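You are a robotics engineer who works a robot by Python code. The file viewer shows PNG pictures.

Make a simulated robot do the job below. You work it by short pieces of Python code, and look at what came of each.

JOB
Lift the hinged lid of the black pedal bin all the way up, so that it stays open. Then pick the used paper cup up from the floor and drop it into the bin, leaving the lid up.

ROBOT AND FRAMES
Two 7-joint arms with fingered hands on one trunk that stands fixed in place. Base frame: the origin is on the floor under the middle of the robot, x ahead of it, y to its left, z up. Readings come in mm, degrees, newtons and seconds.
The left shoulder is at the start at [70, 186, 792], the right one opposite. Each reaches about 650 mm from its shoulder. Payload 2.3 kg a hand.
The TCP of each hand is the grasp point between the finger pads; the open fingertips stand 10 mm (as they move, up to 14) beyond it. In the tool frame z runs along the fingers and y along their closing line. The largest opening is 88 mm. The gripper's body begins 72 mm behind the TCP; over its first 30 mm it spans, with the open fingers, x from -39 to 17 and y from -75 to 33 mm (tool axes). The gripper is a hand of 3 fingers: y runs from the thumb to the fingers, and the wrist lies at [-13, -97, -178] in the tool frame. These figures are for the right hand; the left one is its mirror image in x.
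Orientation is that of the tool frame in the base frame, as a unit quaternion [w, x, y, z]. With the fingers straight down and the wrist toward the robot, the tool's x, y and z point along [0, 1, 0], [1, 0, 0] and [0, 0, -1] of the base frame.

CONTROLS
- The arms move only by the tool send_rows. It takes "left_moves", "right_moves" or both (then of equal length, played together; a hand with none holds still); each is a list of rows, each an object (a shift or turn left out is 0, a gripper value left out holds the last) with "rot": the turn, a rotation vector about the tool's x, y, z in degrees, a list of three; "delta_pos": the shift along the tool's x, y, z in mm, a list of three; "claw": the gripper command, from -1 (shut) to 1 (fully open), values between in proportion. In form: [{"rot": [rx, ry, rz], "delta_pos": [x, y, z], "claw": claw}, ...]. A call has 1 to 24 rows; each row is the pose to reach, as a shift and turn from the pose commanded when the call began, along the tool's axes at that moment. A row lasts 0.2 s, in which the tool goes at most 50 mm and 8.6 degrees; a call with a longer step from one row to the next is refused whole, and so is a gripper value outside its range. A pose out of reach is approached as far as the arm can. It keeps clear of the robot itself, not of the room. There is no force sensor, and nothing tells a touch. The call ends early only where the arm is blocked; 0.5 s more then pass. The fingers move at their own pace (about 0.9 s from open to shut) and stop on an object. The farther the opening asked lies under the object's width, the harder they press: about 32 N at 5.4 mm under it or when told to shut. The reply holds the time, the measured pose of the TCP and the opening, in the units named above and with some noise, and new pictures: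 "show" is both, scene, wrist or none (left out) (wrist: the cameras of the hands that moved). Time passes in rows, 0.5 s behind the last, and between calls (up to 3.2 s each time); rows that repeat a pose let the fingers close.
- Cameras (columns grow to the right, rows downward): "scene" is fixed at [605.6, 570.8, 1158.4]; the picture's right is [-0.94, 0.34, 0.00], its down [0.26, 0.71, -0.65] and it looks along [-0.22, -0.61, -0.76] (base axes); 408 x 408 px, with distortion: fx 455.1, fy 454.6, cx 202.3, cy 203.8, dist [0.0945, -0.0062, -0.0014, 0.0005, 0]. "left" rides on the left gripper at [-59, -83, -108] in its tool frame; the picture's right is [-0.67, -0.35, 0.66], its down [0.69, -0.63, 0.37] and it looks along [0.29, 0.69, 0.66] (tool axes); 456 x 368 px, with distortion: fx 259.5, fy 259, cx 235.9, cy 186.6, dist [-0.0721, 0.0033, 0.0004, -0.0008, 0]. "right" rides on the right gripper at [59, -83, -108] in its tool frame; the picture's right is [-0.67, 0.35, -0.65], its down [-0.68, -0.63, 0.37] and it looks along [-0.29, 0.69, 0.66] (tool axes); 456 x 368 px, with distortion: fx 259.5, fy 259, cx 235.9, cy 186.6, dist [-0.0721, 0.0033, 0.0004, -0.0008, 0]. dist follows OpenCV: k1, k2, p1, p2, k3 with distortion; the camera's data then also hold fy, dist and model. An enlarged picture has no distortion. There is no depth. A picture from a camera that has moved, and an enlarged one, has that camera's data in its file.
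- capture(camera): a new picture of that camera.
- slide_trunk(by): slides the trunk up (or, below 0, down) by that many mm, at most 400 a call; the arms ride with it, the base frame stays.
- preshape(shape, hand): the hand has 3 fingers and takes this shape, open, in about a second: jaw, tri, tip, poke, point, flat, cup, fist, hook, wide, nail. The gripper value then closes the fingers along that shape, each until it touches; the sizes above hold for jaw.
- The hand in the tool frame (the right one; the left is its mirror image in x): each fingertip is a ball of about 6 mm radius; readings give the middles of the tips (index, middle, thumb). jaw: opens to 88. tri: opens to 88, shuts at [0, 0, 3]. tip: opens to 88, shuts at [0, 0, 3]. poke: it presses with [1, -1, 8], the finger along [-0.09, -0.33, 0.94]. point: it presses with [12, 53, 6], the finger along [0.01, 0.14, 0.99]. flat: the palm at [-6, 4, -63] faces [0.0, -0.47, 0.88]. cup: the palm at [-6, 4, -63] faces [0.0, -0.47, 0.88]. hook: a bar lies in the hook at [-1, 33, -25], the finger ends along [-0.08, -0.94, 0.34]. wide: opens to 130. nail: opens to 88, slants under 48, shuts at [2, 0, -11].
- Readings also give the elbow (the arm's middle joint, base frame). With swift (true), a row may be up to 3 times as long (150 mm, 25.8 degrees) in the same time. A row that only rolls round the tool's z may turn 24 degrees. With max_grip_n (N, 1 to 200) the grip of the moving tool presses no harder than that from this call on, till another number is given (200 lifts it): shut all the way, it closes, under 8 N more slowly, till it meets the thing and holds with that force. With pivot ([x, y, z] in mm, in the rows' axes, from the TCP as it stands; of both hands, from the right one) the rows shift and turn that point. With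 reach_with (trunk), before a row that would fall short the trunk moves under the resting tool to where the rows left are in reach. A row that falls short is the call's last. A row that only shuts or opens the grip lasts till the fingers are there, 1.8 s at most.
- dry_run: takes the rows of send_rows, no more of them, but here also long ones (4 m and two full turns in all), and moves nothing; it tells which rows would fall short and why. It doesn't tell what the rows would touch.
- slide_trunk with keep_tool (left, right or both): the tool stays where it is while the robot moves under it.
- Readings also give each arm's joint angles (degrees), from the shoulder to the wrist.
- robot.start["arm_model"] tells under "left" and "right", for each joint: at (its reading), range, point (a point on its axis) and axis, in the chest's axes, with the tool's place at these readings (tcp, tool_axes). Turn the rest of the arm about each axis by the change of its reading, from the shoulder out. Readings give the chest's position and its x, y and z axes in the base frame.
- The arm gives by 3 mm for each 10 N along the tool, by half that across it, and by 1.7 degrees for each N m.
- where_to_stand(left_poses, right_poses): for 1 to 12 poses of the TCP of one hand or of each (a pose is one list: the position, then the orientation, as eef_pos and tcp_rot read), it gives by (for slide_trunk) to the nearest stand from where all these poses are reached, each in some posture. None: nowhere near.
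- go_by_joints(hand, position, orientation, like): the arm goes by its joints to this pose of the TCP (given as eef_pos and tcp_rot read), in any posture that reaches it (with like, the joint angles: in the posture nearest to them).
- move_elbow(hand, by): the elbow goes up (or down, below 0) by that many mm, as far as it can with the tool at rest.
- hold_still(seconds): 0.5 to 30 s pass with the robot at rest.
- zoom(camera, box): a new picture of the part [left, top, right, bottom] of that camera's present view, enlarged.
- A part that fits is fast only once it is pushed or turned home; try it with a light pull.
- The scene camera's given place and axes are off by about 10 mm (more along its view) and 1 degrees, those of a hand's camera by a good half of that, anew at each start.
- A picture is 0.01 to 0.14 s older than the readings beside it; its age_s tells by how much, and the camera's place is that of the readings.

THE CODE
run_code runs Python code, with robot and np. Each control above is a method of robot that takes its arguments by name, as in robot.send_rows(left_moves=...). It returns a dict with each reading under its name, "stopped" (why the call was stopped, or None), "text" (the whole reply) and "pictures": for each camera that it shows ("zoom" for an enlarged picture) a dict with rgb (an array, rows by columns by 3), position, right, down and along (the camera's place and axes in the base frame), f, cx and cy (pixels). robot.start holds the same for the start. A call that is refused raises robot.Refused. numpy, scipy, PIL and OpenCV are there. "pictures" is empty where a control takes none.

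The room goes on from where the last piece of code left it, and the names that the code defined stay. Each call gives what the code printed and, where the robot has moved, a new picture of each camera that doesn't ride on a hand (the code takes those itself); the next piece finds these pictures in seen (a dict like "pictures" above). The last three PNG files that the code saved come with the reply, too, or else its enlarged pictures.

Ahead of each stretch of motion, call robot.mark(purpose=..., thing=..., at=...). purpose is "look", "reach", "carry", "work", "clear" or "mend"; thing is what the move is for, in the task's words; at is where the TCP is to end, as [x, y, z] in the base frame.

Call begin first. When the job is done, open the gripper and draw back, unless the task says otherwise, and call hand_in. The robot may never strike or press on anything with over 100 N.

Request:
begin()

```text
The code runs in /workdir/runs/start0.
time: 0.0
left_eef_pos: [348.4, 291.9, 830.2]
left_tcp_rot: [0.0, 0.707, 0.707, 0.0]
left_gripper_width: 87.5
left_shape: jaw
left_fingertips: [[-5.4, 48.5, 1.6], [8.6, 50.1, 3.1], [-0.3, -49.7, 0.8]]
left_joint angles: [162.2, 71.1, 63.6, 105.4, 102.2, 93.9, -147.9]
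left_elbow: [108.5, 396.7, 877.8]
right_eef_pos: [459.2, -75.5, 763.8]
right_tcp_rot: [0.0, 0.707, 0.707, -0.001]
right_gripper_width: 87.5
right_shape: jaw
right_fingertips: [[4.8, 48.9, 1.7], [-8.4, 49.4, 2.8], [0.4, -49.9, 1.5]]
right_joint angles: [151.6, 11.7, 39.0, 91.8, -59.0, -48.1, 56.8]
right_elbow: [195.3, -217.9, 984.8]
trunk travel left (down, up): [-350.0, 490.0]
chest position: [3.4, 1.9, 791.7]
chest axes: [[1.0, 0.0, -0.0037], [0.0, 1.0, -0.0019], [0.0037, 0.0019, 1.0]]
at 0 s; pictures: scene
```

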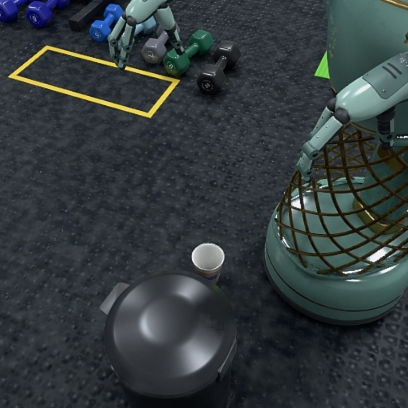

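```python
import numpy as np, cv2
from PIL import Image
print(robot.start.keys())
print(robot.start['text'])
print(robot.start['arm_model'])
for k,v in robot.start['pictures'].items():
    print(k,{a:b for a,b in v.items() if a!='rgb'})
P0={}
for c in ['left','right']:
    r=robot.capture(camera=c)
    P0[c]=r['pictures'][c]
    print({a:b for a,b in P0[c].items() if a!='rgb'})
    Image.fromarray(P0[c]['rgb']).resize((912,736),Image.LANCZOS).save(c+'.png')
r=robot.zoom(camera='scene',box=[80,228,260,408])
Z0=r['pictures']['zoom']
print({a:b for a,b in Z0.items() if a!='rgb'}, Z0['rgb'].shape)
Image.fromarray(Z0['rgb']).save('z.png')
```

```text
dict_keys(['stopped', 'text', 'time', 'left_eef_pos', 'left_tcp_rot', 'left_gripper_width', 'left_shape', 'left_fingertips', 'left_joint angles', 'left_elbow', 'right_eef_pos', 'right_tcp_rot', 'right_gripper_width', 'right_shape', 'right_fingertips', 'right_joint angles', 'right_elbow', 'trunk travel left (down, up)', 'chest position', 'chest axes', 'pictures', 'arm_model'])
time: 0.0
left_eef_pos: [348.4, 291.9, 830.2]
left_tcp_rot: [0.0, 0.707, 0.707, 0.0]
left_gripper_width: 87.5
left_shape: jaw
left_fingertips: [[-5.4, 48.5, 1.6], [8.6, 50.1, 3.1], [-0.3, -49.7, 0.8]]
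left_joint angles: [162.2, 71.1, 63.6, 105.4, 102.2, 93.9, -147.9]
left_elbow: [108.5, 396.7, 877.8]
right_eef_pos: [459.2, -75.5, 763.8]
right_tcp_rot: [0.0, 0.707, 0.707, -0.001]
right_gripper_width: 87.5
right_shape: jaw
right_fingertips: [[4.8, 48.9, 1.7], [-8.4, 49.4, 2.8], [0.4, -49.9, 1.5]]
right_joint angles: [151.6, 11.7, 39.0, 91.8, -59.0, -48.1, 56.8]
right_elbow: [195.3, -217.9, 984.8]
trunk travel left (down, up): [-350.0, 490.0]
chest position: [3.4, 1.9, 791.7]
chest axes: [[1.0, 0.0, -0.0037], [0.0, 1.0, -0.0019], [0.0037, 0.0019, 1.0]]
{'left': {'at': [162.24, 71.09, 63.57, 105.36, 102.22, 93.9, -147.89], 'range': [[-66.0, 170.0], [-23.0, 147.0], [-147.0, 147.0], [2.0, 144.0], [-164.0, 164.0], [-115.0, 115.0], [-172.0, 172.0]], 'point': [[67.0, 130.7, 0.2], [67.0, 184.4, 0.3], [73.7, 249.3, 21.7], [105.0, 394.0, 86.9], [153.9, 377.3, 136.2], [244.3, 301.0, 217.6], [277.8, 301.1, 173.9]], 'axis': [[0.0, -1.0, -0.0019], [-0.9535, -0.0006, 0.3015], [-0.0977, -0.9454, -0.3108], [0.7268, 0.1455, -0.6712], [-0.6296, 0.5315, -0.5666], [0.422, 0.8463, 0.325], [-0.608, -0.0018, 0.794]], 'slides': [False, False, False, False, False, False, False], 'tcp': [342.6, 288.7, 40.5], 'tool_axes': [[-0.0001, 1.0, 0.0022], [1.0, 0.0001, 0.0077], [0.0077, 0.0022, -1.0]]}, 'right': {'at': [151.58, 11.68, 39.02, 91.83, -59.02, -48.09, 56.81], 'range': [[-66.0, 170.0], [-23.0, 147.0], [-147.0, 147.0], [2.0, 144.0], [-164.0, 164.0], [-115.0, 115.0], [-172.0, 172.0]], 'point': [[67.0, -133.8, -0.3], [67.0, -187.5, -0.4], [98.8, -201.5, 58.8], [190.1, -220.0, 191.1], [250.6, -182.1, 191.8], [355.4, -92.6, 151.4], [388.9, -92.5, 107.7]], 'axis': [[0.0, -1.0, -0.0019], [0.8812, 0.0009, -0.4727], [0.4629, -0.2042, 0.8626], [-0.4805, 0.76, 0.4377], [0.7297, 0.6233, -0.2811], [0.6644,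 -0.5492, 0.5069], [0.6076, 0.002, -0.7942]], 'slides': [False, False, False, False, False, False, False], 'tcp': [453.6, -79.4, -25.7], 'tool_axes': [[0.0006, 1.0, 0.003], [1.0, -0.0006, 0.0073], [0.0073, 0.003, -1.0]]}}
scene {'position': array([ 605.6,  570.8, 1158.4]), 'right': array([-0.9391,  0.3437,  0.    ]), 'down': array([ 0.26  ,  0.7105, -0.6539]), 'along': array([-0.2247, -0.6141, -0.7566]), 'f': 455.1, 'cx': 202.3, 'cy': 203.8, 'fy': 454.6, 'dist': array([ 0.0945, -0.0062, -0.0014,  0.0005,  0.    ]), 'model': 'radial', 'age_s': 0.116}
right {'position': array([375.5, -17.9, 870.8]), 'right': array([ 0.3482, -0.6695,  0.6561]), 'down': array([-0.6299, -0.6855, -0.3652]), 'along': array([ 0.6943, -0.2862, -0.6604]), 'f': 259.5, 'cx': 235.9, 'cy': 186.6, 'fy': 259.0, 'dist': array([-0.0721,  0.0033,  0.0004, -0.0008,  0.    ]), 'model': 'radial', 'age_s': 0.129}
left {'position': array([262.9, 233.7, 937.4]), 'right': array([-0.3469, -0.6719, -0.6543]), 'down': array([-0.6294,  0.684 , -0.3687]), 'along': array([ 0.6953,  0.284 , -0.6602]), 'f': 259.5, 'cx': 235.9, 'cy': 186.6, 'fy': 259.0, 'dist': array([-0.0721,  0.0033,  0.0004, -0.0008,  0.    ]), 'model': 'radial', 'age_s': 0.132}
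{'position': array([262.9, 233.7, 937.4]), 'right': array([-0.3469, -0.6719, -0.6543]), 'down': array([-0.6294,  0.684 , -0.3687]), 'along': array([ 0.6953,  0.284 , -0.6602]), 'f': 259.5, 'cx': 235.9, 'cy': 186.6, 'fy': 259.0, 'dist': array([-0.0721,  0.0033,  0.0004, -0.0008,  0.    ]), 'model': 'radial', 'age_s': 0.132}
{'position': array([375.5, -17.9, 870.8]), 'right': array([ 0.3482, -0.6695,  0.6561]), 'down': array([-0.6299, -0.6855, -0.3652]), 'along': array([ 0.6943, -0.2862, -0.6604]), 'f': 259.5, 'cx': 235.9, 'cy': 186.6, 'fy': 259.0, 'dist': array([-0.0721,  0.0033,  0.0004, -0.0008,  0.    ]), 'model': 'radial', 'age_s': 0.129}
{'position': array([ 605.6,  570.8, 1158.4]), 'right': array([-0.9391,  0.3437,  0.    ]), 'down': array([ 0.26  ,  0.7105, -0.6539]), 'along': array([-0.2247, -0.6141, -0.7566]), 'f': 1036.4, 'cx': 276.7, 'cy': -52.5, 'age_s': 0.116} (408, 408, 3)
at 0 s; pictures: left.png, right.png, z.png
```

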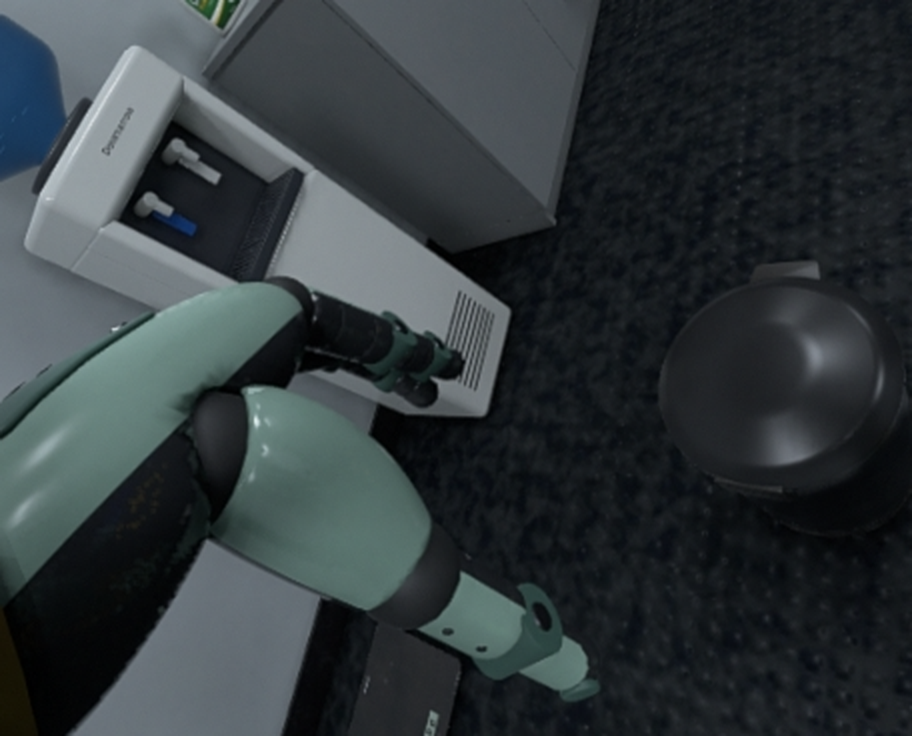

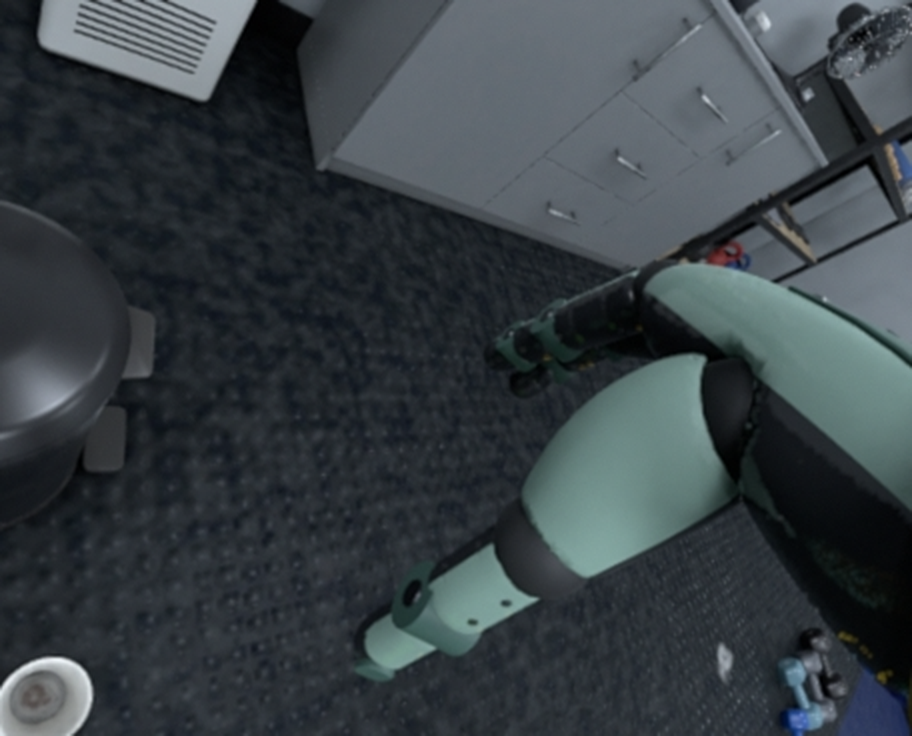

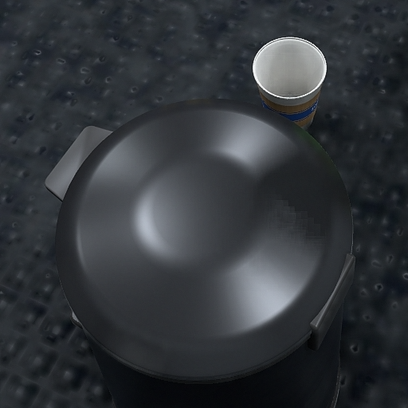

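```python
def gam(im,g=0.6):
    return (255*(im/255.)**g).astype(np.uint8)
def zoom(cam,box,name=None,scale=2,g=0.6):
    r=robot.zoom(camera=cam,box=box); z=r['pictures']['zoom']
    if name:
        im=Image.fromarray(gam(z['rgb'],g)); im=im.resize((im.width*scale,im.height*scale),Image.BICUBIC); im.save(name)
    z['scale']=scale
    print(cam,box,z['rgb'].shape,z['f'],z['cx'],z['cy'])
    return z
Zs=zoom('scene',[80,228,260,408],'zs.png')
Zl=zoom('left',[306,120,456,270],'zl.png')
Zr=zoom('right',[0,90,180,270],'zr.png')
```

```text
scene [80, 228, 260, 408] (408, 408, 3) 1036.4 276.7 -52.5
left [306, 120, 456, 270] (373, 456, 3) 601.2 -127.1 165.3
right [0, 90, 180, 270] (373, 456, 3) 496.2 511.9 200.4
at 0 s; pictures: zs.png, zl.png, zr.png
```

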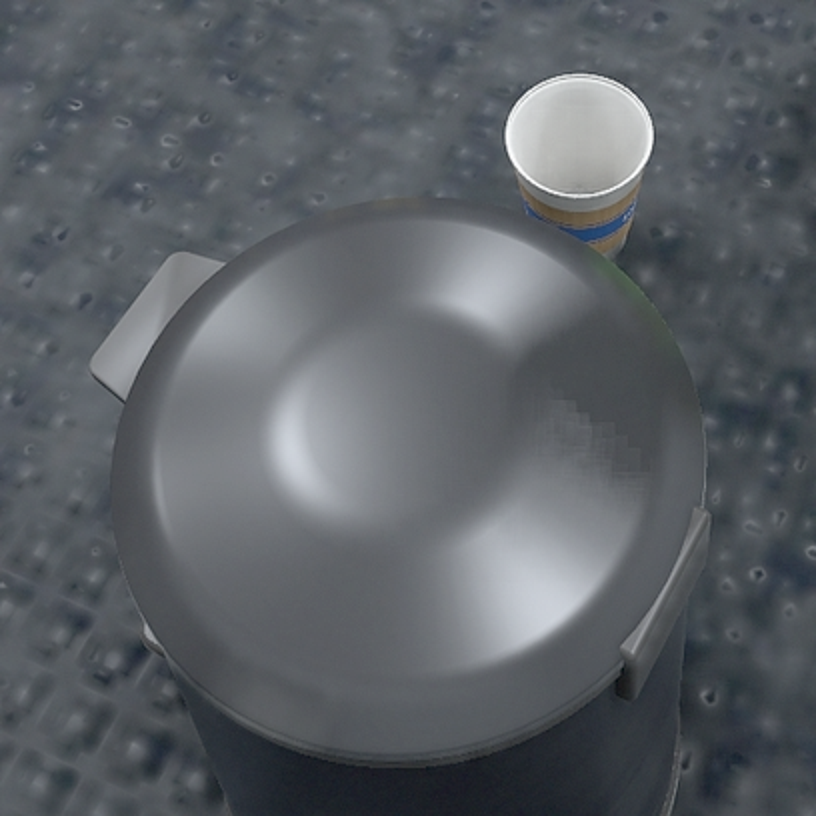

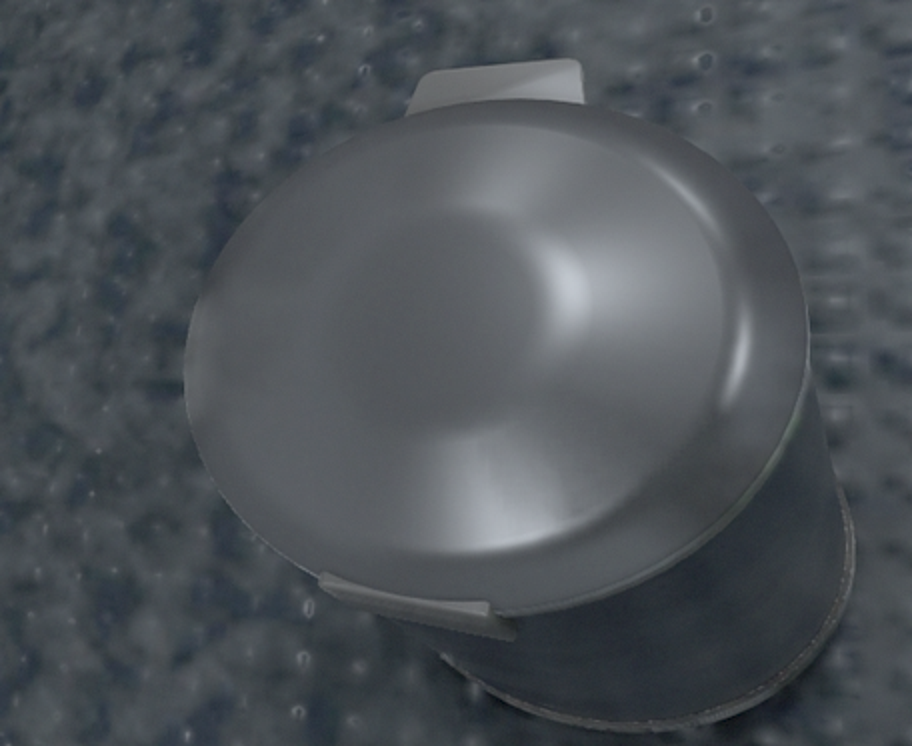

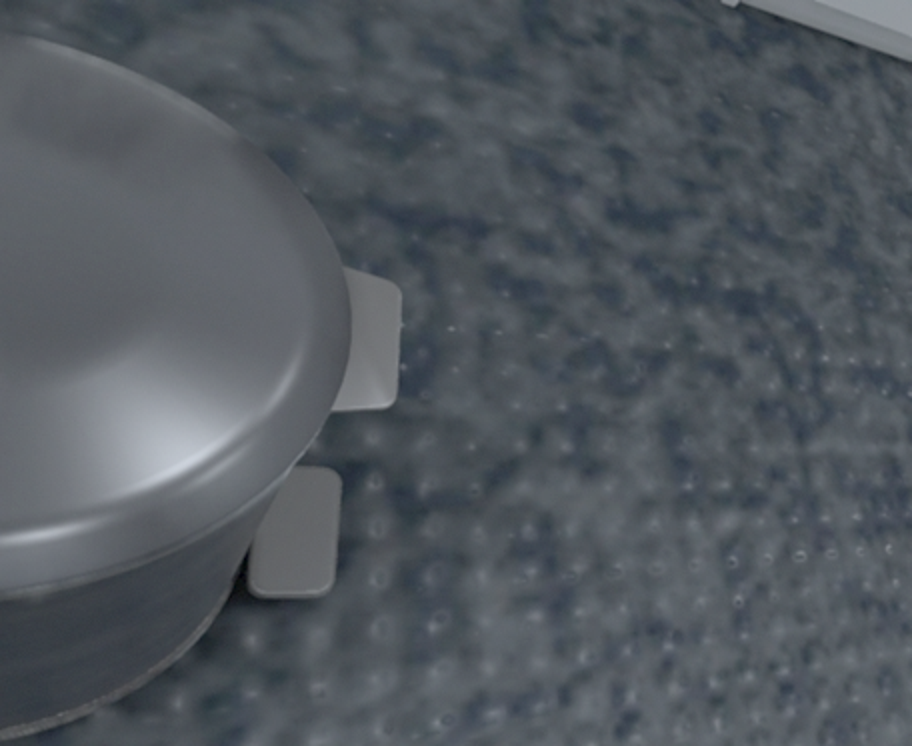

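```python
np.set_printoptions(precision=1,suppress=True)
def ray(p,u,v,s=None):
    if s is None: s=p.get('scale',1)
    u=(u+0.5)/s-0.5; v=(v+0.5)/s-0.5
    if 'dist' in p:
        K=np.array([[p['f'],0,p['cx']],[0,p['fy'],p['cy']],[0,0,1]])
        x,y=cv2.undistortPoints(np.array([[[u,v]]],float),K,np.array(p['dist']))[0,0]
    else:
        x=(u-p['cx'])/p['f']; y=(v-p['cy'])/p['f']
    d=np.array(p['right'])*x+np.array(p['down'])*y+np.array(p['along'])
    return np.array(p['position'],float), d/np.linalg.norm(d)
def proj(p,X,s=None):
    if s is None: s=p.get('scale',1)
    X=np.atleast_2d(X)-np.array(p['position'])
    c=np.stack([X@p['right'],X@p['down'],X@p['along']],1)
    if 'dist' in p:
        K=np.array([[p['f'],0,p['cx']],[0,p['fy'],p['cy']],[0,0,1]])
        uv=cv2.projectPoints(c.astype(float),np.zeros(3),np.zeros(3),K,np.array(p['dist']))[0][:,0]
    else:
        uv=c[:,:2]/c[:,2:]*p['f']+[p['cx'],p['cy']]
    return (uv+0.5)*s-0.5
def tri(*rs):
    A=np.zeros((3,3));b=np.zeros(3)
    for o,d in rs:
        M=np.eye(3)-np.outer(d,d);A+=M;b+=M@o
    X=np.linalg.solve(A,b)
    return X,np.array([np.linalg.norm(np.cross(X-o,d)) for o,d in rs])
def atz(r,z):
    o,d=r; return o+d*(z-o[2])/d[2]
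print('tabA',tri(ray(Zs,177,249),ray(Zl,582,58),ray(Zr,396,409)))
print('tabB',tri(ray(Zs,87,370),ray(Zl,424,72),ray(Zr,403,286)))
print('hA',tri(ray(Zs,712,513),ray(Zl,490,603)))
print('hB',tri(ray(Zs,636,655),ray(Zl,320,578)))
print('hAlow',tri(ray(Zs,707,556),ray(Zl,515,638)))
print('cup',tri(ray(Zs,580,135),ray(P0['right'],42,702,2)))
for z in [0,20,40]:
  print('pedal',atz(ray(Zr,335,596),z),atz(ray(Zr,343,470),z))
print('base',[atz(ray(Zl,*p),0) for p in [(445,665),(540,718),(640,733),(760,703),(840,620),(856,540)]])
print('cooler',[atz(ray(P0['left'],*p,2),0) for p in [(512,312),(487,416),(555,222)]])
print('cooler',[atz(ray(P0['right'],*p,2),0) for p in [(205,100),(42,50),(320,168)]])
```

```text
tabA (array([600. ,  46.4, 349.8]), array([6.9, 5.5, 1.9]))
tabB (array([651.5,  90.3, 349.9]), array([8.6, 6.9, 2.1]))
hA (array([427. , 250.8, 364.3]), array([7.2, 7.2]))
hB (array([476.9, 295.1, 366.3]), array([6.4, 6.4]))
hAlow (array([424.7, 252.3, 319.9]), array([4.4, 4.4]))
cup (array([345.6, -95.9, 107.5]), array([0.8, 0.8]))
pedal [616.6  14.6   0. ] [691.   78.7   0. ]
pedal [611.1  13.9  20. ] [683.8  76.4  20. ]
pedal [605.5  13.1  40. ] [676.5  74.2  40. ]
base [array([524.5, 302.2,   0. ]), array([467.1, 280.6,   0. ]), array([430.5, 243.5,   0. ]), array([410.1, 183.6,   0. ]), array([422.3, 120.1,   0. ]), array([450.5,  80.4,   0. ])]
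cooler [array([1309.3,  446. ,   -0. ]), array([1101.4,  658. ,    0. ]), array([1441.6,  196.4,    0. ])]
cooler [array([1293.1,  466.2,    0. ]), array([1077.2,  666.7,    0. ]), array([1414. ,  216.7,    0. ])]
at 0 s; pictures: none, as the robot has not moved
```

```python
from scipy.spatial.transform import Rotation as Rot
def q2R(q): return Rot.from_quat([q[1],q[2],q[3],q[0]]).as_matrix()
def R2q(R):
    q=Rot.from_matrix(R).as_quat(); return [float(q[3]),float(q[0]),float(q[1]),float(q[2])]
S=robot.start
def tips(st,h):
    return np.array(st[h+'_eef_pos'])+np.array(st[h+'_fingertips'])@q2R(st[h+'_tcp_rot']).T
def draw(p,name,pts=(),lines=(),g=0.6,s=None):
    if s is None: s=p.get('scale',1)
    im=cv2.resize(gam(p['rgb'],g),None,fx=s,fy=s,interpolation=cv2.INTER_CUBIC)
    for X in pts:
        u,v=proj(p,X,s)[0]
        if abs(u)<5000 and abs(v)<5000: cv2.circle(im,(int(round(u)),int(round(v))),3,(255,0,0),1)
    for L in lines:
        uv=proj(p,np.array(L),s)
        cv2.polylines(im,[np.round(np.clip(uv,-5000,5000)*16).astype(np.int32)],False,(255,255,0),1,cv2.LINE_AA,4)
    Image.fromarray(im).save(name)
Za=zoom('scene',[100,0,190,90]); draw(Za,'za.png',tips(S,'right'))
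Zb=zoom('scene',[280,105,408,233]); draw(Zb,'zb.png',tips(S,'left'))
Zc=zoom('scene',[175,230,243,298],'zc.png',g=0.8)
print(proj(Za,tips(S,'right')),proj(Zb,tips(S,'left')))
for h in ['left','right']: print(proj(P0[h],tips(S,h),2))
```

```text
scene [100, 0, 190, 90] (408, 408, 3) 2083.0 463.2 919.3
scene [280, 105, 408, 233] (408, 408, 3) 1459.3 -240.8 314.4
scene [175, 230, 243, 298] (408, 408, 3) 2735.2 163.7 -157.6
[[176.5 547.3]
 [156.9 513.9]
 [715.1 426.9]] [[127.9 377.7]
 [159.  444.9]
 [665.5 253.4]]
[[441.2 350.4]
 [417.2 376.5]
 [559.5 630.1]]
[[501.7 351.7]
 [524.4 378. ]
 [376.1 635.6]]
at 0 s; pictures: za.png, zb.png, zc.png
```

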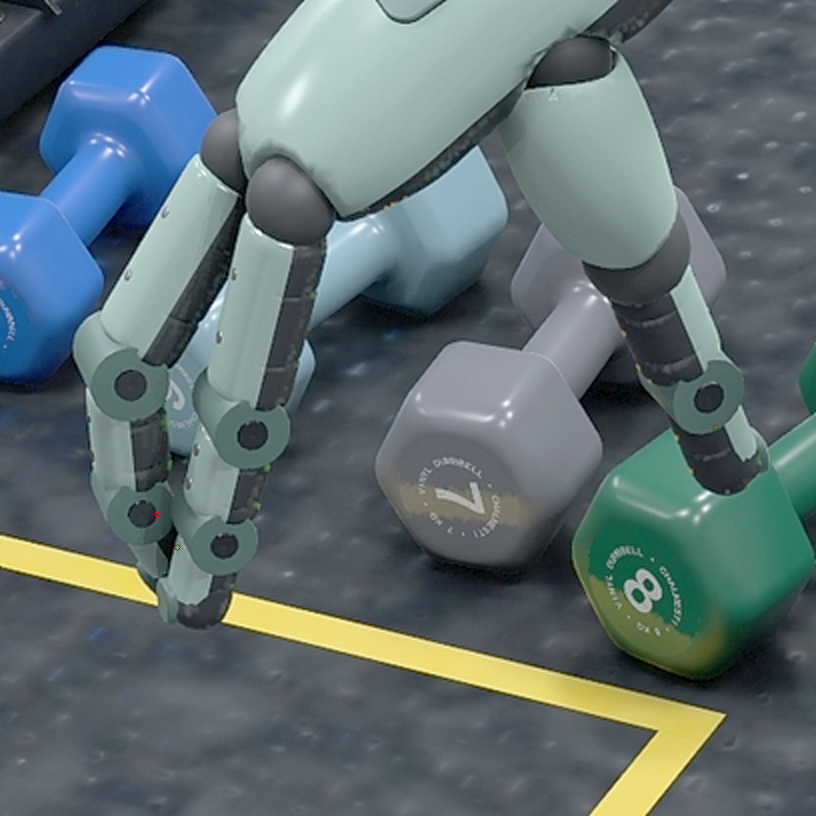

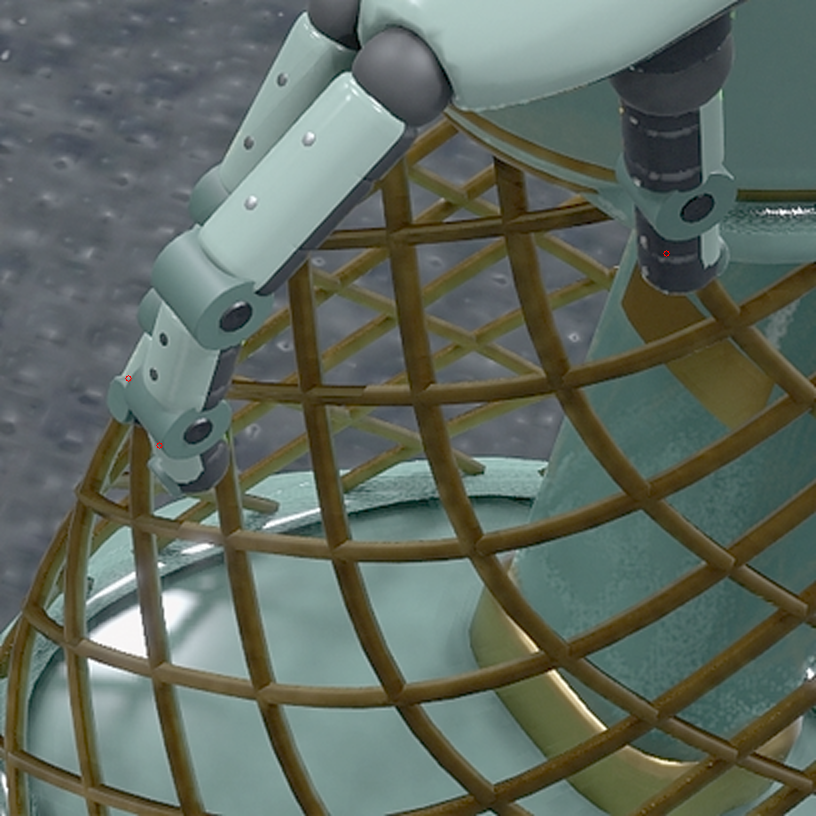

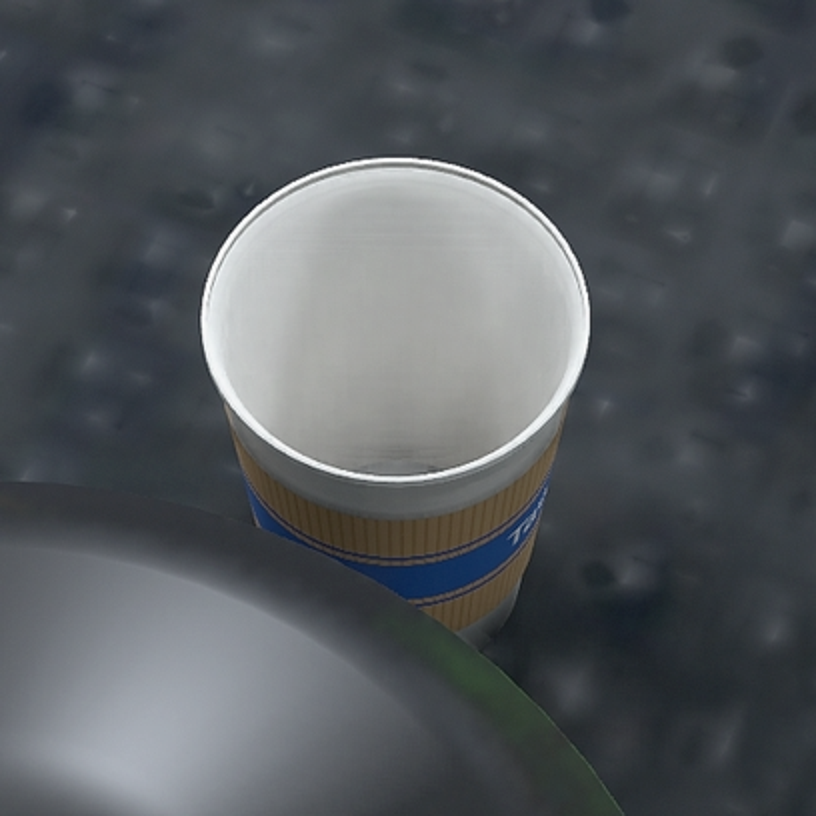

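```python
Zlt=zoom('left',[180,150,330,360]); draw(Zlt,'za.png',tips(S,'left'))
Zrt=zoom('right',[150,150,300,360]); draw(Zrt,'zb.png',tips(S,'right'))
Zrc=zoom('right',[0,298,86,368],'zc.png',g=0.8)
print(proj(Zlt,tips(S,'left')),proj(Zrt,tips(S,'right')))
```

```text
left [180, 150, 330, 360] (373, 456, 3) 441.5 193.2 63.1
right [150, 150, 300, 360] (373, 456, 3) 443.0 247.3 63.2
right [0, 298, 86, 368] (373, 456, 3) 1092.2 1111.2 -486.1
[[334.1  86.9]
 [293.2 131.5]
 [538.5 572.7]] [[545.4  89.3]
 [584.  134.3]
 [327.5 584.2]]
at 0 s; pictures: za.png, zb.png, zc.png
```

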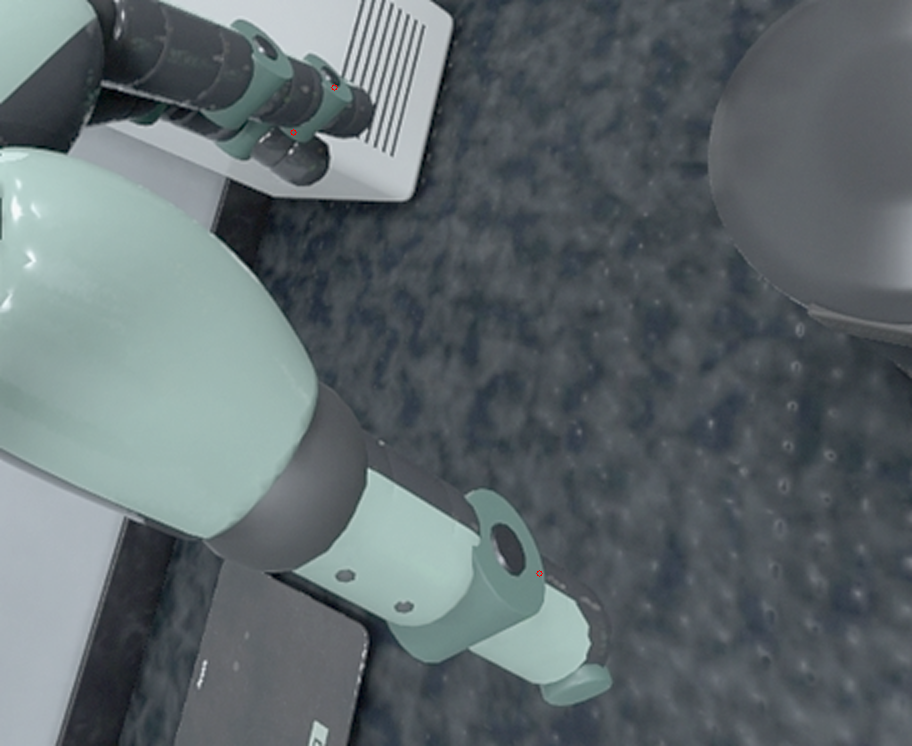

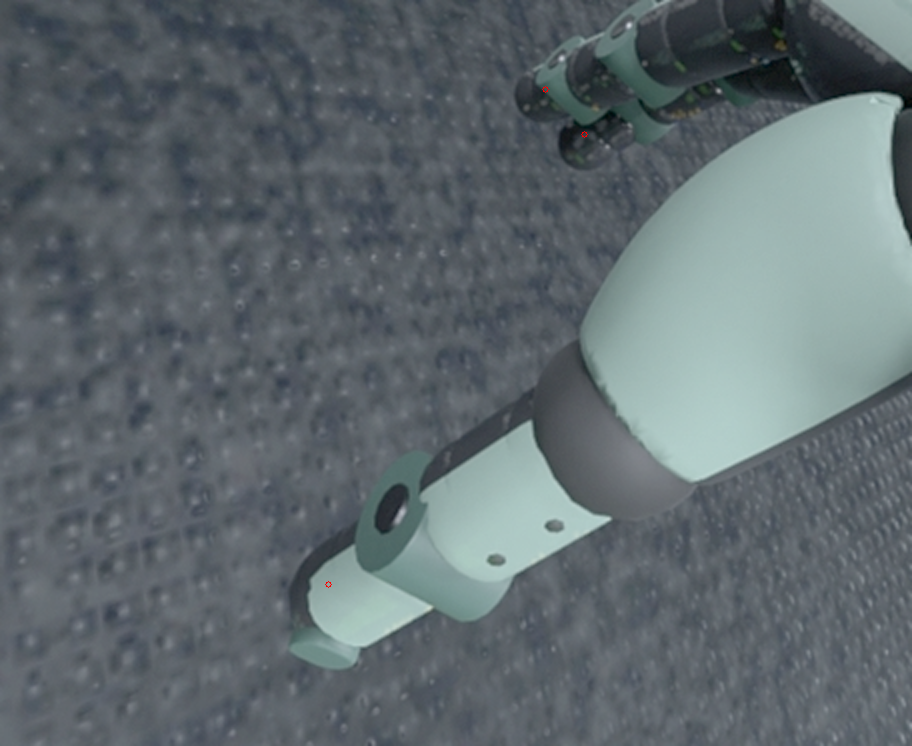

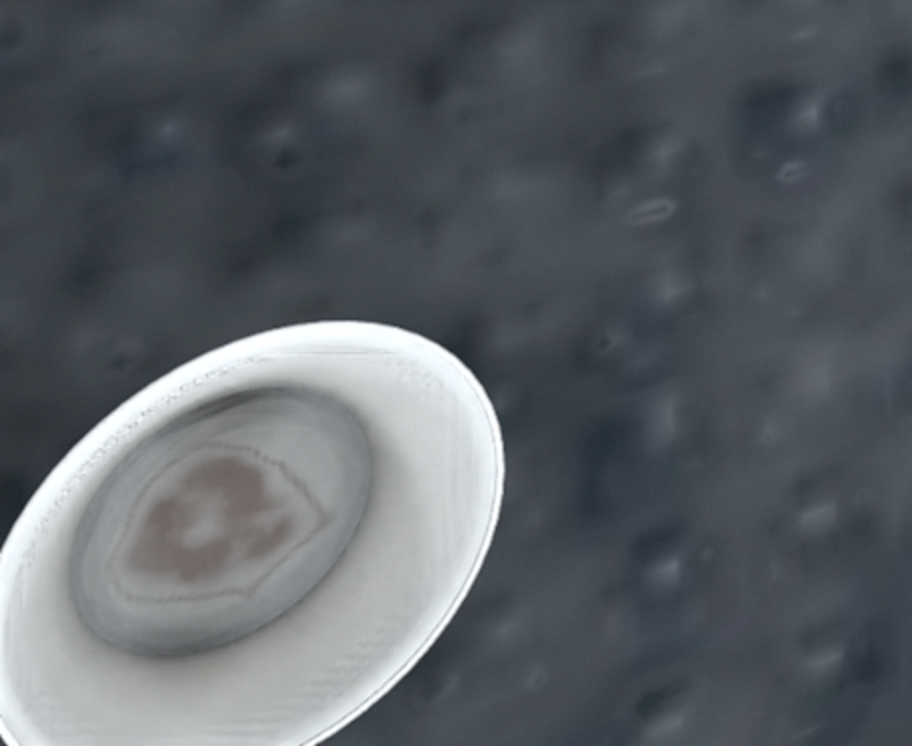

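```python
from scipy.optimize import least_squares
def corr(p,c):
    # c: 6 numbers in camera axes (mm, deg)
    M=np.stack([p['right'],p['down'],p['along']],1)
    U,_,Vt=np.linalg.svd(M); M=U@Vt
    q=dict(p); q['position']=np.array(p['position'])+M@c[:3]
    M2=M@Rot.from_rotvec(np.radians(c[3:])).as_matrix()
    q['right'],q['down'],q['along']=M2.T
    return q
def angres(p,X,u,v,s=None):
    o,d=ray(p,u,v,s); w=X-o; w=w/np.linalg.norm(w)
    e=np.cross(d,w); return np.array([e@p['right'],e@p['down']])*1000  # mrad
def circres(p,pts,c,r):
    out=[]
    for u,v in pts:
        R_=ray(p,u,v); X=atz(R_,c[2]); out.append(np.linalg.norm(X[:2]-c[:2])-r)
    return np.array(out)
names=dict(cx=540,cy=170,rl=127,zl=350,rb=122,zb=8,yaw=-49.5,tf=158,tw=35,tz=350,hf=138,hw=33,hz=365,ux=346,uy=-96,uz=107,ur=43,br=28)
keys=list(names)
def unpack(x):
    g=dict(zip(keys,x[18:])); return x[:6],x[6:12],x[12:18],g
def frame(g):
    f=np.array([np.cos(np.radians(g['yaw'])),np.sin(np.radians(g['yaw'])),0]); a=np.array([-f[1],f[0],0]); c=np.array([g['cx'],g['cy'],0]); return c,f,a
ez=np.array([0,0,1.])
lid_s=[(111,490),(128,395),(222,264),(320,211),(425,197),(520,215),(610,260),(680,350),(706,460),(600,680),(500,742),(390,761),(280,738),(180,662),(130,578)]
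lid_l=[(184,375),(200,295),(290,175),(405,117),(500,99),(590,105),(700,152),(780,240),(808,330),(790,425),(720,520),(620,585),(520,610),(300,562),(225,492)]
lid_r=[(30,36),(150,80),(260,160),(343,266),(351,330),(331,411),(270,485),(150,555),(20,592)]
base_l=[(445,665),(540,718),(640,733),(760,703),(840,620),(856,540)]
base_r=[(240,580),(205,638),(120,697),(10,737)]
cup_s=[(201,322),(230,232),(300,177),(392,157),(490,181),(565,243),(591,320),(560,407),(490,463),(395,483),(300,462),(228,402)]
cup_r=[(340,320),(430,340),(490,405),(505,470),(480,570),(400,678),(315,745),(0,548),(90,430),(200,355)]
cupb_r=[(290,388),(360,425),(372,475),(340,555),(260,630),(165,657),(90,630),(70,570),(110,480),(200,408)]
def res(x):
    cs,cl,cr,g=unpack(x); c,f,a=frame(g)
    zs,za,zb,zc=[corr(p,cs) for p in (Zs,Za,Zb,Zc)]
    zl,zlt,pl=[corr(p,cl) for p in (Zl,Zlt,P0['left'])]
    zr,zrt,zrc,pr=[corr(p,cr) for p in (Zr,Zrt,Zrc,P0['right'])]
    r=[cs/np.array([6,6,10,.6,.6,.6]),cl/np.array([4,4,6,.4,.4,.4]),cr/np.array([4,4,6,.4,.4,.4])]
    T=tips(S,'right');L=tips(S,'left')
    r+=[angres(za,T[0],200,602)/2,angres(za,T[2],732,466)/2,angres(zb,L[1],195,466)/3,angres(zb,L[2],682,262)/3]
    r+=[angres(zlt,L[0],349,111)/6,angres(zlt,L[1],303,160)/6,angres(zlt,L[2],563,630)/10]
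    r+=[angres(zrt,T[0],540,96)/6,angres(zrt,T[1],584,145)/6,angres(zrt,T[2],336,596)/10]
    A=c+f*g['tf']-a*g['tw']+ez*g['tz'];B=c+f*g['tf']+a*g['tw']+ez*g['tz']
    r+=[angres(zs,A,177,249)/1.5,angres(zl,A,582,58)/2,angres(zr,A,396,409)/2,angres(zs,B,87,370)/1.5,angres(zl,B,424,72)/2,angres(zr,B,403,286)/2]
    A=c-f*g['hf']-a*g['hw']+ez*g['hz'];B=c-f*g['hf']+a*g['hw']+ez*g['hz']
    r+=[angres(zs,A,712,513)/2,angres(zl,A,490,603)/3,angres(zs,B,636,655)/2,angres(zl,B,320,578)/3]
    cc=c+ez*g['zl']
    r+=[circres(zs,lid_s,cc,g['rl'])/2,circres(zl,lid_l,cc,g['rl'])/2,circres(zr,lid_r,cc,g['rl'])/2]
    r+=[circres(zl,base_l,c+ez*2,g['rb'])/2,circres(zr,base_r,c+ez*2,g['rb'])/2]
    u=np.array([g['ux'],g['uy'],g['uz']])
    r+=[circres(zc,cup_s,u,g['ur'])/1,circres(zrc,cup_r,u,g['ur'])/1,circres(zrc,cupb_r,np.array([u[0],u[1],6]),g['br'])/1.5]
    for p1,p2 in [((512,312),(205,100)),((487,416),(42,50)),((555,222),(320,168))]:
        X,e=tri(ray(pl,*p1,2),ray(pr,*p2,2)); r.append(e/6)
    r.append([(g['zb']-8)])
    return np.concatenate(r)
x0=np.r_[np.zeros(18),[names[k] for k in keys]]
sol=least_squares(res,x0,loss='soft_l1')
CS,CL,CR,G=unpack(sol.x)
np.set_printoptions(precision=2)
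print(CS,CL,CR); sd=np.sqrt(np.diag(np.linalg.inv(sol.jac.T@sol.jac)))[18:]
print({k:(round(G[k],1),round(s,1)) for k,s in zip(keys,sd)}); print(sol.fun)
```

```text
[-8.4  -5.76 -7.72 -0.13  0.09  1.1 ] [-2.82 -7.23  2.69 -0.69  0.04  0.02] [-1.2  -1.02  0.35  0.16  0.53 -0.  ]
{'cx': (np.float64(538.3), np.float64(2.3)), 'cy': (np.float64(177.4), np.float64(1.7)), 'rl': (np.float64(125.2), np.float64(0.8)), 'zl': (np.float64(353.3), np.float64(3.3)), 'rb': (np.float64(128.5), np.float64(1.7)), 'zb': (np.float64(8.0), np.float64(1.0)), 'yaw': (np.float64(-49.9), np.float64(0.3)), 'tf': (np.float64(145.4), np.float64(1.3)), 'tw': (np.float64(33.9), np.float64(0.7)), 'tz': (np.float64(351.4), np.float64(3.4)), 'hf': (np.float64(123.2), np.float64(1.7)), 'hw': (np.float64(33.7), np.float64(1.1)), 'hz': (np.float64(360.5), np.float64(4.6)), 'ux': (np.float64(352.6), np.float64(2.9)), 'uy': (np.float64(-101.7), np.float64(3.1)), 'uz': (np.float64(106.3), np.float64(6.5)), 'ur': (np.float64(45.5), np.float64(0.4)), 'br': (np.float64(29.1), np.float64(0.5))}
[-1.4  -0.96 -0.77 -0.21  0.16  1.83 -0.7  -1.81  0.45 -1.71  0.09  0.06
 -0.3  -0.26  0.06  0.39  1.32 -0.    0.49  0.18 -0.06 -0.12  0.19 -0.25
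 -0.21  0.31 -0.14 -0.43  0.78  0.34  0.21  0.02 -0.13  0.6   0.63 -0.42
 -0.15 -0.7  -0.1  -0.1   0.11 -0.29 -0.34 -0.2   0.48 -0.49 -0.18 -0.38
 -0.24 -0.23  0.56 -0.63 -1.83 -0.39  0.07 -0.63 -0.59  0.08  0.03  0.28
  1.08  1.17  0.3  -0.47  0.28 -0.29 -0.36 -0.49  0.5   0.75  0.49 -0.6
 -0.72  0.39  0.1   0.46 -0.1   0.1   0.07 -0.62 -0.82 -0.15  0.04  0.09
  0.61  0.49 -0.47 -0.54  0.03 -0.28 -2.04  0.14 -0.24  0.05 -0.09 -0.12
  0.32  0.24 -0.04  0.01  0.21 -0.16 -0.01  0.2   0.78 -0.72 -0.55 -0.35
  0.13  0.21  0.09 -0.82 -0.48  0.06 -0.16  0.01 -0.1  -0.19 -0.43  0.44
  0.26 -0.13  0.29  0.28 -0.2  -0.06  0.24  0.29  0.45 -0.3  -0.13 -0.04
 -0.12  0.51  0.42  0.41  0.2  -0.43 -0.5   0.33  0.33  0.47  0.47  0.06
  0.06  0.  ]
at 0 s; pictures: none, as the robot has not moved
```

```python
c,f,a=frame(G)
def circ(c,r,n=73,u=np.array([1,0,0.]),v=np.array([0,1,0.])):
    t=np.linspace(0,2*np.pi,n); return c+r*(np.outer(np.cos(t),u)+np.outer(np.sin(t),v))
Zh=zoom('scene',[195,325,263,393],'za.png',g=0.5)
Zh2=zoom('left',[340,210,416,272],'zb.png',g=0.5)
Zt=zoom('right',[25,140,101,202],'zc.png',g=0.5)
```

```text
scene [195, 325, 263, 393] (408, 408, 3) 2751.2 43.9 -724.9
left [340, 210, 416, 272] (373, 456, 3) 1418.0 -576.7 -123.7
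right [25, 140, 101, 202] (373, 456, 3) 1394.3 1194.7 275.3
at 0 s; pictures: za.png, zb.png, zc.png
```

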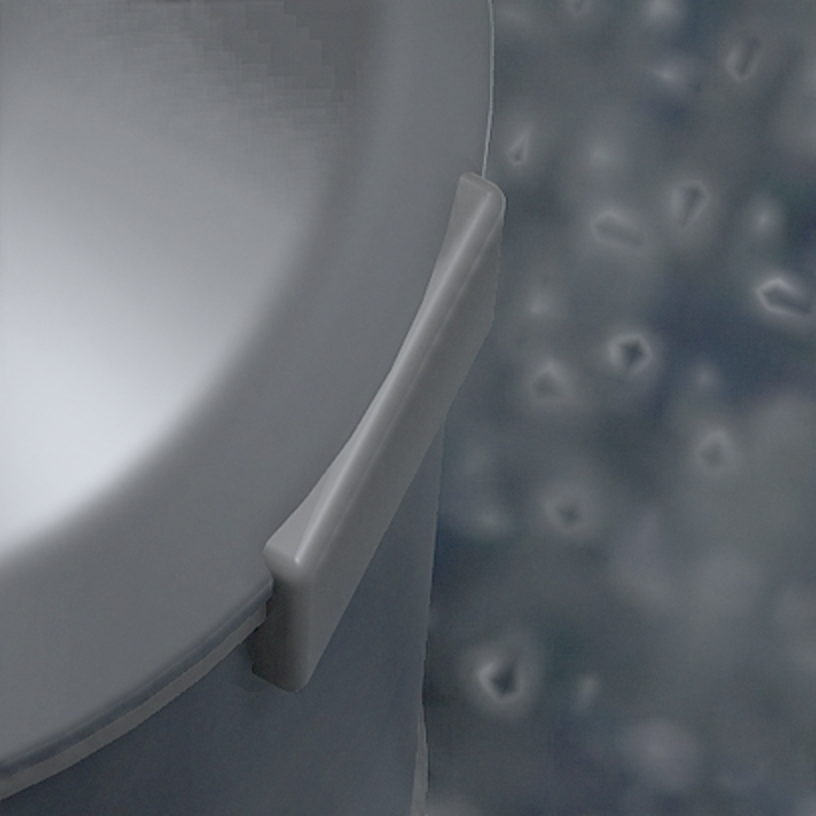

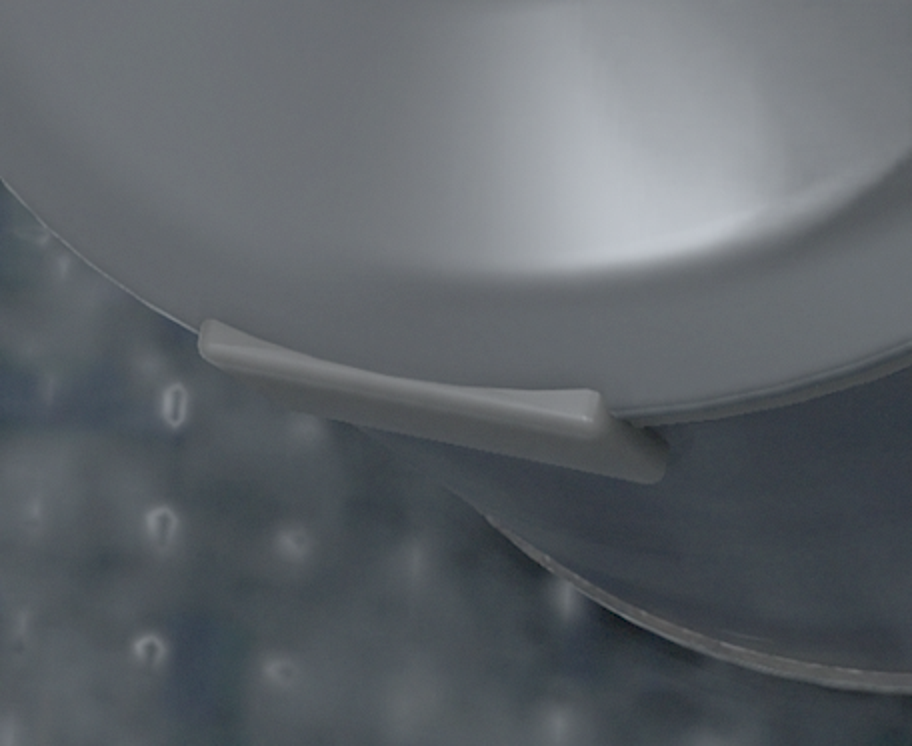

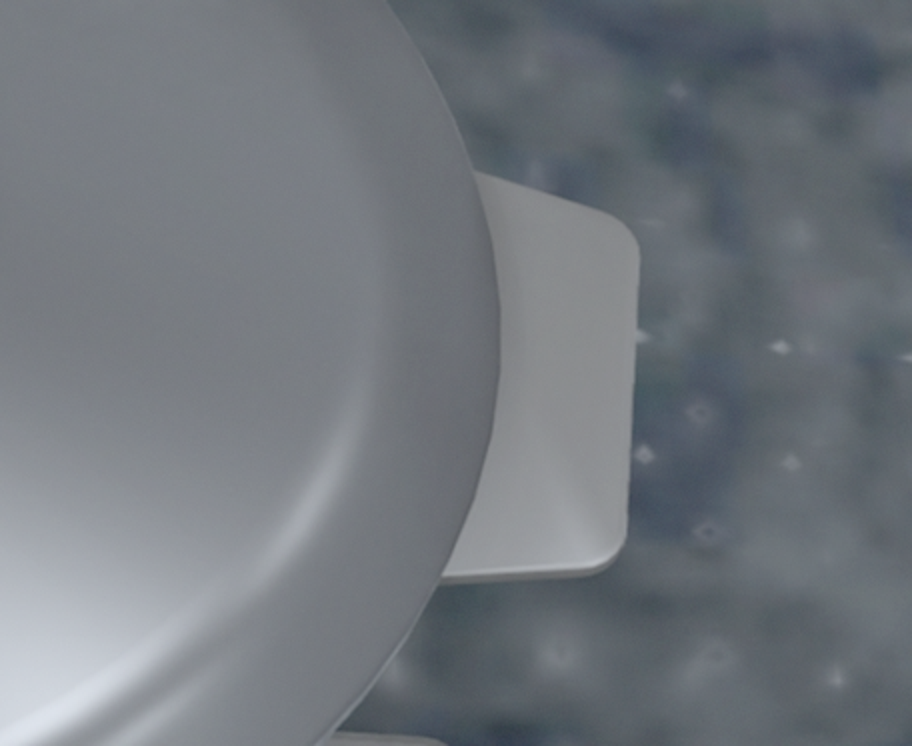

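```python
AM=S['arm_model']
def fk(h,q,chest,CA=None):
    m=AM[h]; R=np.eye(3); t=np.zeros(3); pts=[]
    for i in range(7):
        p=np.array(m['point'][i]); ax=np.array(m['axis'][i]); ax=ax/np.linalg.norm(ax)
        pts.append(R@p+t)
        Ri=Rot.from_rotvec(ax*np.radians(q[i]-m['at'][i])).as_matrix()
        t=t+R@(p-Ri@p); R=R@Ri
    P=R@np.array(m['tcp'])+t; Rt=R@np.array(m['tool_axes']).T
    if CA is None: CA=np.array(S['chest axes']).T
    return CA@P+chest,CA@Rt,np.array(pts)@CA.T+chest
print(fk('right',S['right_joint angles'],np.array(S['chest position'])))
def ik(h,P,R,chest,q0,w=0.02):
    rg=np.array(AM[h]['range'])
    def r(q):
        p,Rt,_=fk(h,q,chest)
        return np.r_[p-P,np.degrees(Rot.from_matrix(R.T@Rt).as_rotvec())*3,(q-q0)*w]
    s=least_squares(r,np.clip(q0,rg[:,0]+3.1,rg[:,1]-3.1),bounds=(rg[:,0]+3,rg[:,1]-3))
    return s.x,np.linalg.norm(s.fun[:6])
H=c-f*121+ez*350
def lidR(th): return Rot.from_rotvec(-a*np.radians(th)).as_matrix()
print(lidR(90)@f)
def grasp(yaw,pitch,roll=0):
    z=a*np.cos(np.radians(yaw))-f*np.sin(np.radians(yaw))
    x=np.cross(ez,z); R=np.stack([x,ez,z],1)
    return R@Rot.from_euler('xz',[0,0]).as_matrix()@Rot.from_euler('X',pitch,degrees=True).as_matrix()@Rot.from_euler('Z',roll,degrees=True).as_matrix()
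Pg=c+f*136-a*20+ez*350
print(Pg,H)
for yaw,pitch in [(0,0),(15,0),(30,0),(0,20),(15,20),(30,20)]:
    Rg=grasp(yaw,pitch)
    poses=[list(map(float,H+lidR(t)@(Pg-H)))+R2q(lidR(t)@Rg) for t in [0,20,40,60,80,100,110]]
    r=robot.where_to_stand(right_poses=poses)
    print(yaw,pitch,Rg[:,2],r['text'])
```

```text
(array([457.03, -77.73, 764.71]), array([[ 0.,  1.,  0.],
       [ 1., -0.,  0.],
       [ 0.,  0., -1.]]), array([[  70.4 , -131.9 ,  791.41],
       [  70.4 , -185.6 ,  791.41],
       [ 102.39, -199.51,  850.52],
       [ 194.14, -217.82,  982.54],
       [ 254.67, -179.96,  983.  ],
       [ 359.41,  -90.6 ,  942.15],
       [ 392.76,  -90.59,  898.34]]))
[0. 0. 1.]
[610.61  60.46 350.  ] [460.33 269.9  350.  ]
0 0 [0.76 0.64 0.  ] by: None
15 0 [0.57 0.82 0.  ] by: None
30 0 [0.34 0.94 0.  ] by: None
0 20 [ 0.72  0.61 -0.34] by: None
15 20 [ 0.54  0.77 -0.34] by: None
30 20 [ 0.32  0.88 -0.34] by: None
at 0 s; pictures: scene
```

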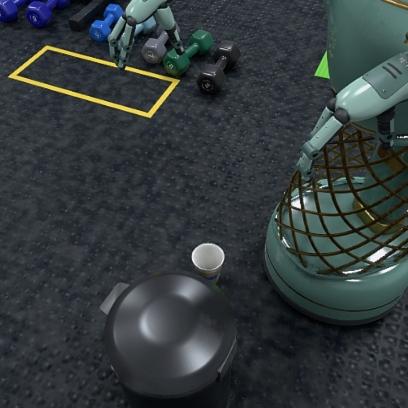

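```python
ch0=np.array(S['chest position'])
rng=np.random.default_rng(0)
def iks(h,P,R,chest,n=12):
    rg=np.array(AM[h]['range']); out=[]
    for i in range(n):
        q,e=ik(h,P,R,chest,rng.uniform(rg[:,0],rg[:,1])*0.7,w=0.002)
        out.append((e,q))
    out.sort(key=lambda t:t[0]); return out
for yaw,pitch in [(0,0),(0,20),(15,20),(0,40),(-15,20)]:
    Rg=grasp(yaw,pitch)
    print('--',yaw,pitch)
    for t in [0,30,60,90,105]:
        P=H+lidR(t)@(Pg-H);R=lidR(t)@Rg
        r=robot.where_to_stand(right_poses=[list(map(float,P))+R2q(R)])
        W=P+R@np.array([-13,-97,-178])
        print(t,P.round(),W.round(),round(np.linalg.norm(W-[70,-186,450])),r['text'])
```

```text
-- 0 0
0 [611.  60. 350.] [483. -64. 253.] 473 by: None
30 [588.  87. 478.] [491. -74. 401.] 438 by: None
60 [528. 159. 573.] [450. -25. 535.] 421 by: -200.0
90 [445. 257. 607.] [371.  68. 620.] 429 by: -200.0
105 [402. 308. 598.] [324. 124. 636.] 442 by: -100.0
-- 0 20
0 [611.  60. 350.] [466. -79. 320.] 430 by: None
30 [588.  87. 478.] [452. -63. 459.] 402 by: -300.0
60 [528. 159. 573.] [396.   5. 569.] 396 by: -200.0
90 [445. 257. 607.] [311. 105. 620.] 414 by: -200.0
105 [402. 308. 598.] [266. 159. 619.] 431 by: None
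-- 15 20
0 [611.  60. 350.] [ 507. -111.  320.] 462 by: None
30 [588.  87. 478.] [489. -90. 485.] 431 by: None
60 [528. 159. 573.] [420.  -9. 613.] 425 by: -200.0
90 [445. 257. 607.] [319. 111. 671.] 447 by: -100.0
105 [402. 308. 598.] [265. 176. 668.] 465 by: None
-- 0 40
0 [611.  60. 350.] [467. -78. 390.] 416 by: None
30 [588.  87. 478.] [431. -35. 520.] 397 by: -300.0
60 [528. 159. 573.] [358.  52. 604.] 404 by: -200.0
90 [445. 257. 607.] [267. 160. 620.] 433 by: None
105 [402. 308. 598.] [223. 212. 600.] 452 by: None
-- -15 20
0 [611.  60. 350.] [435. -36. 320.] 415 by: None
30 [588.  87. 478.] [426. -26. 433.] 390 by: -300.0
60 [528. 159. 573.] [381.  27. 523.] 384 by: -300.0
90 [445. 257. 607.] [314. 107. 568.] 399 by: -300.0
105 [402. 308. 598.] [277. 151. 568.] 413 by: None
at 0 s; pictures: scene
```

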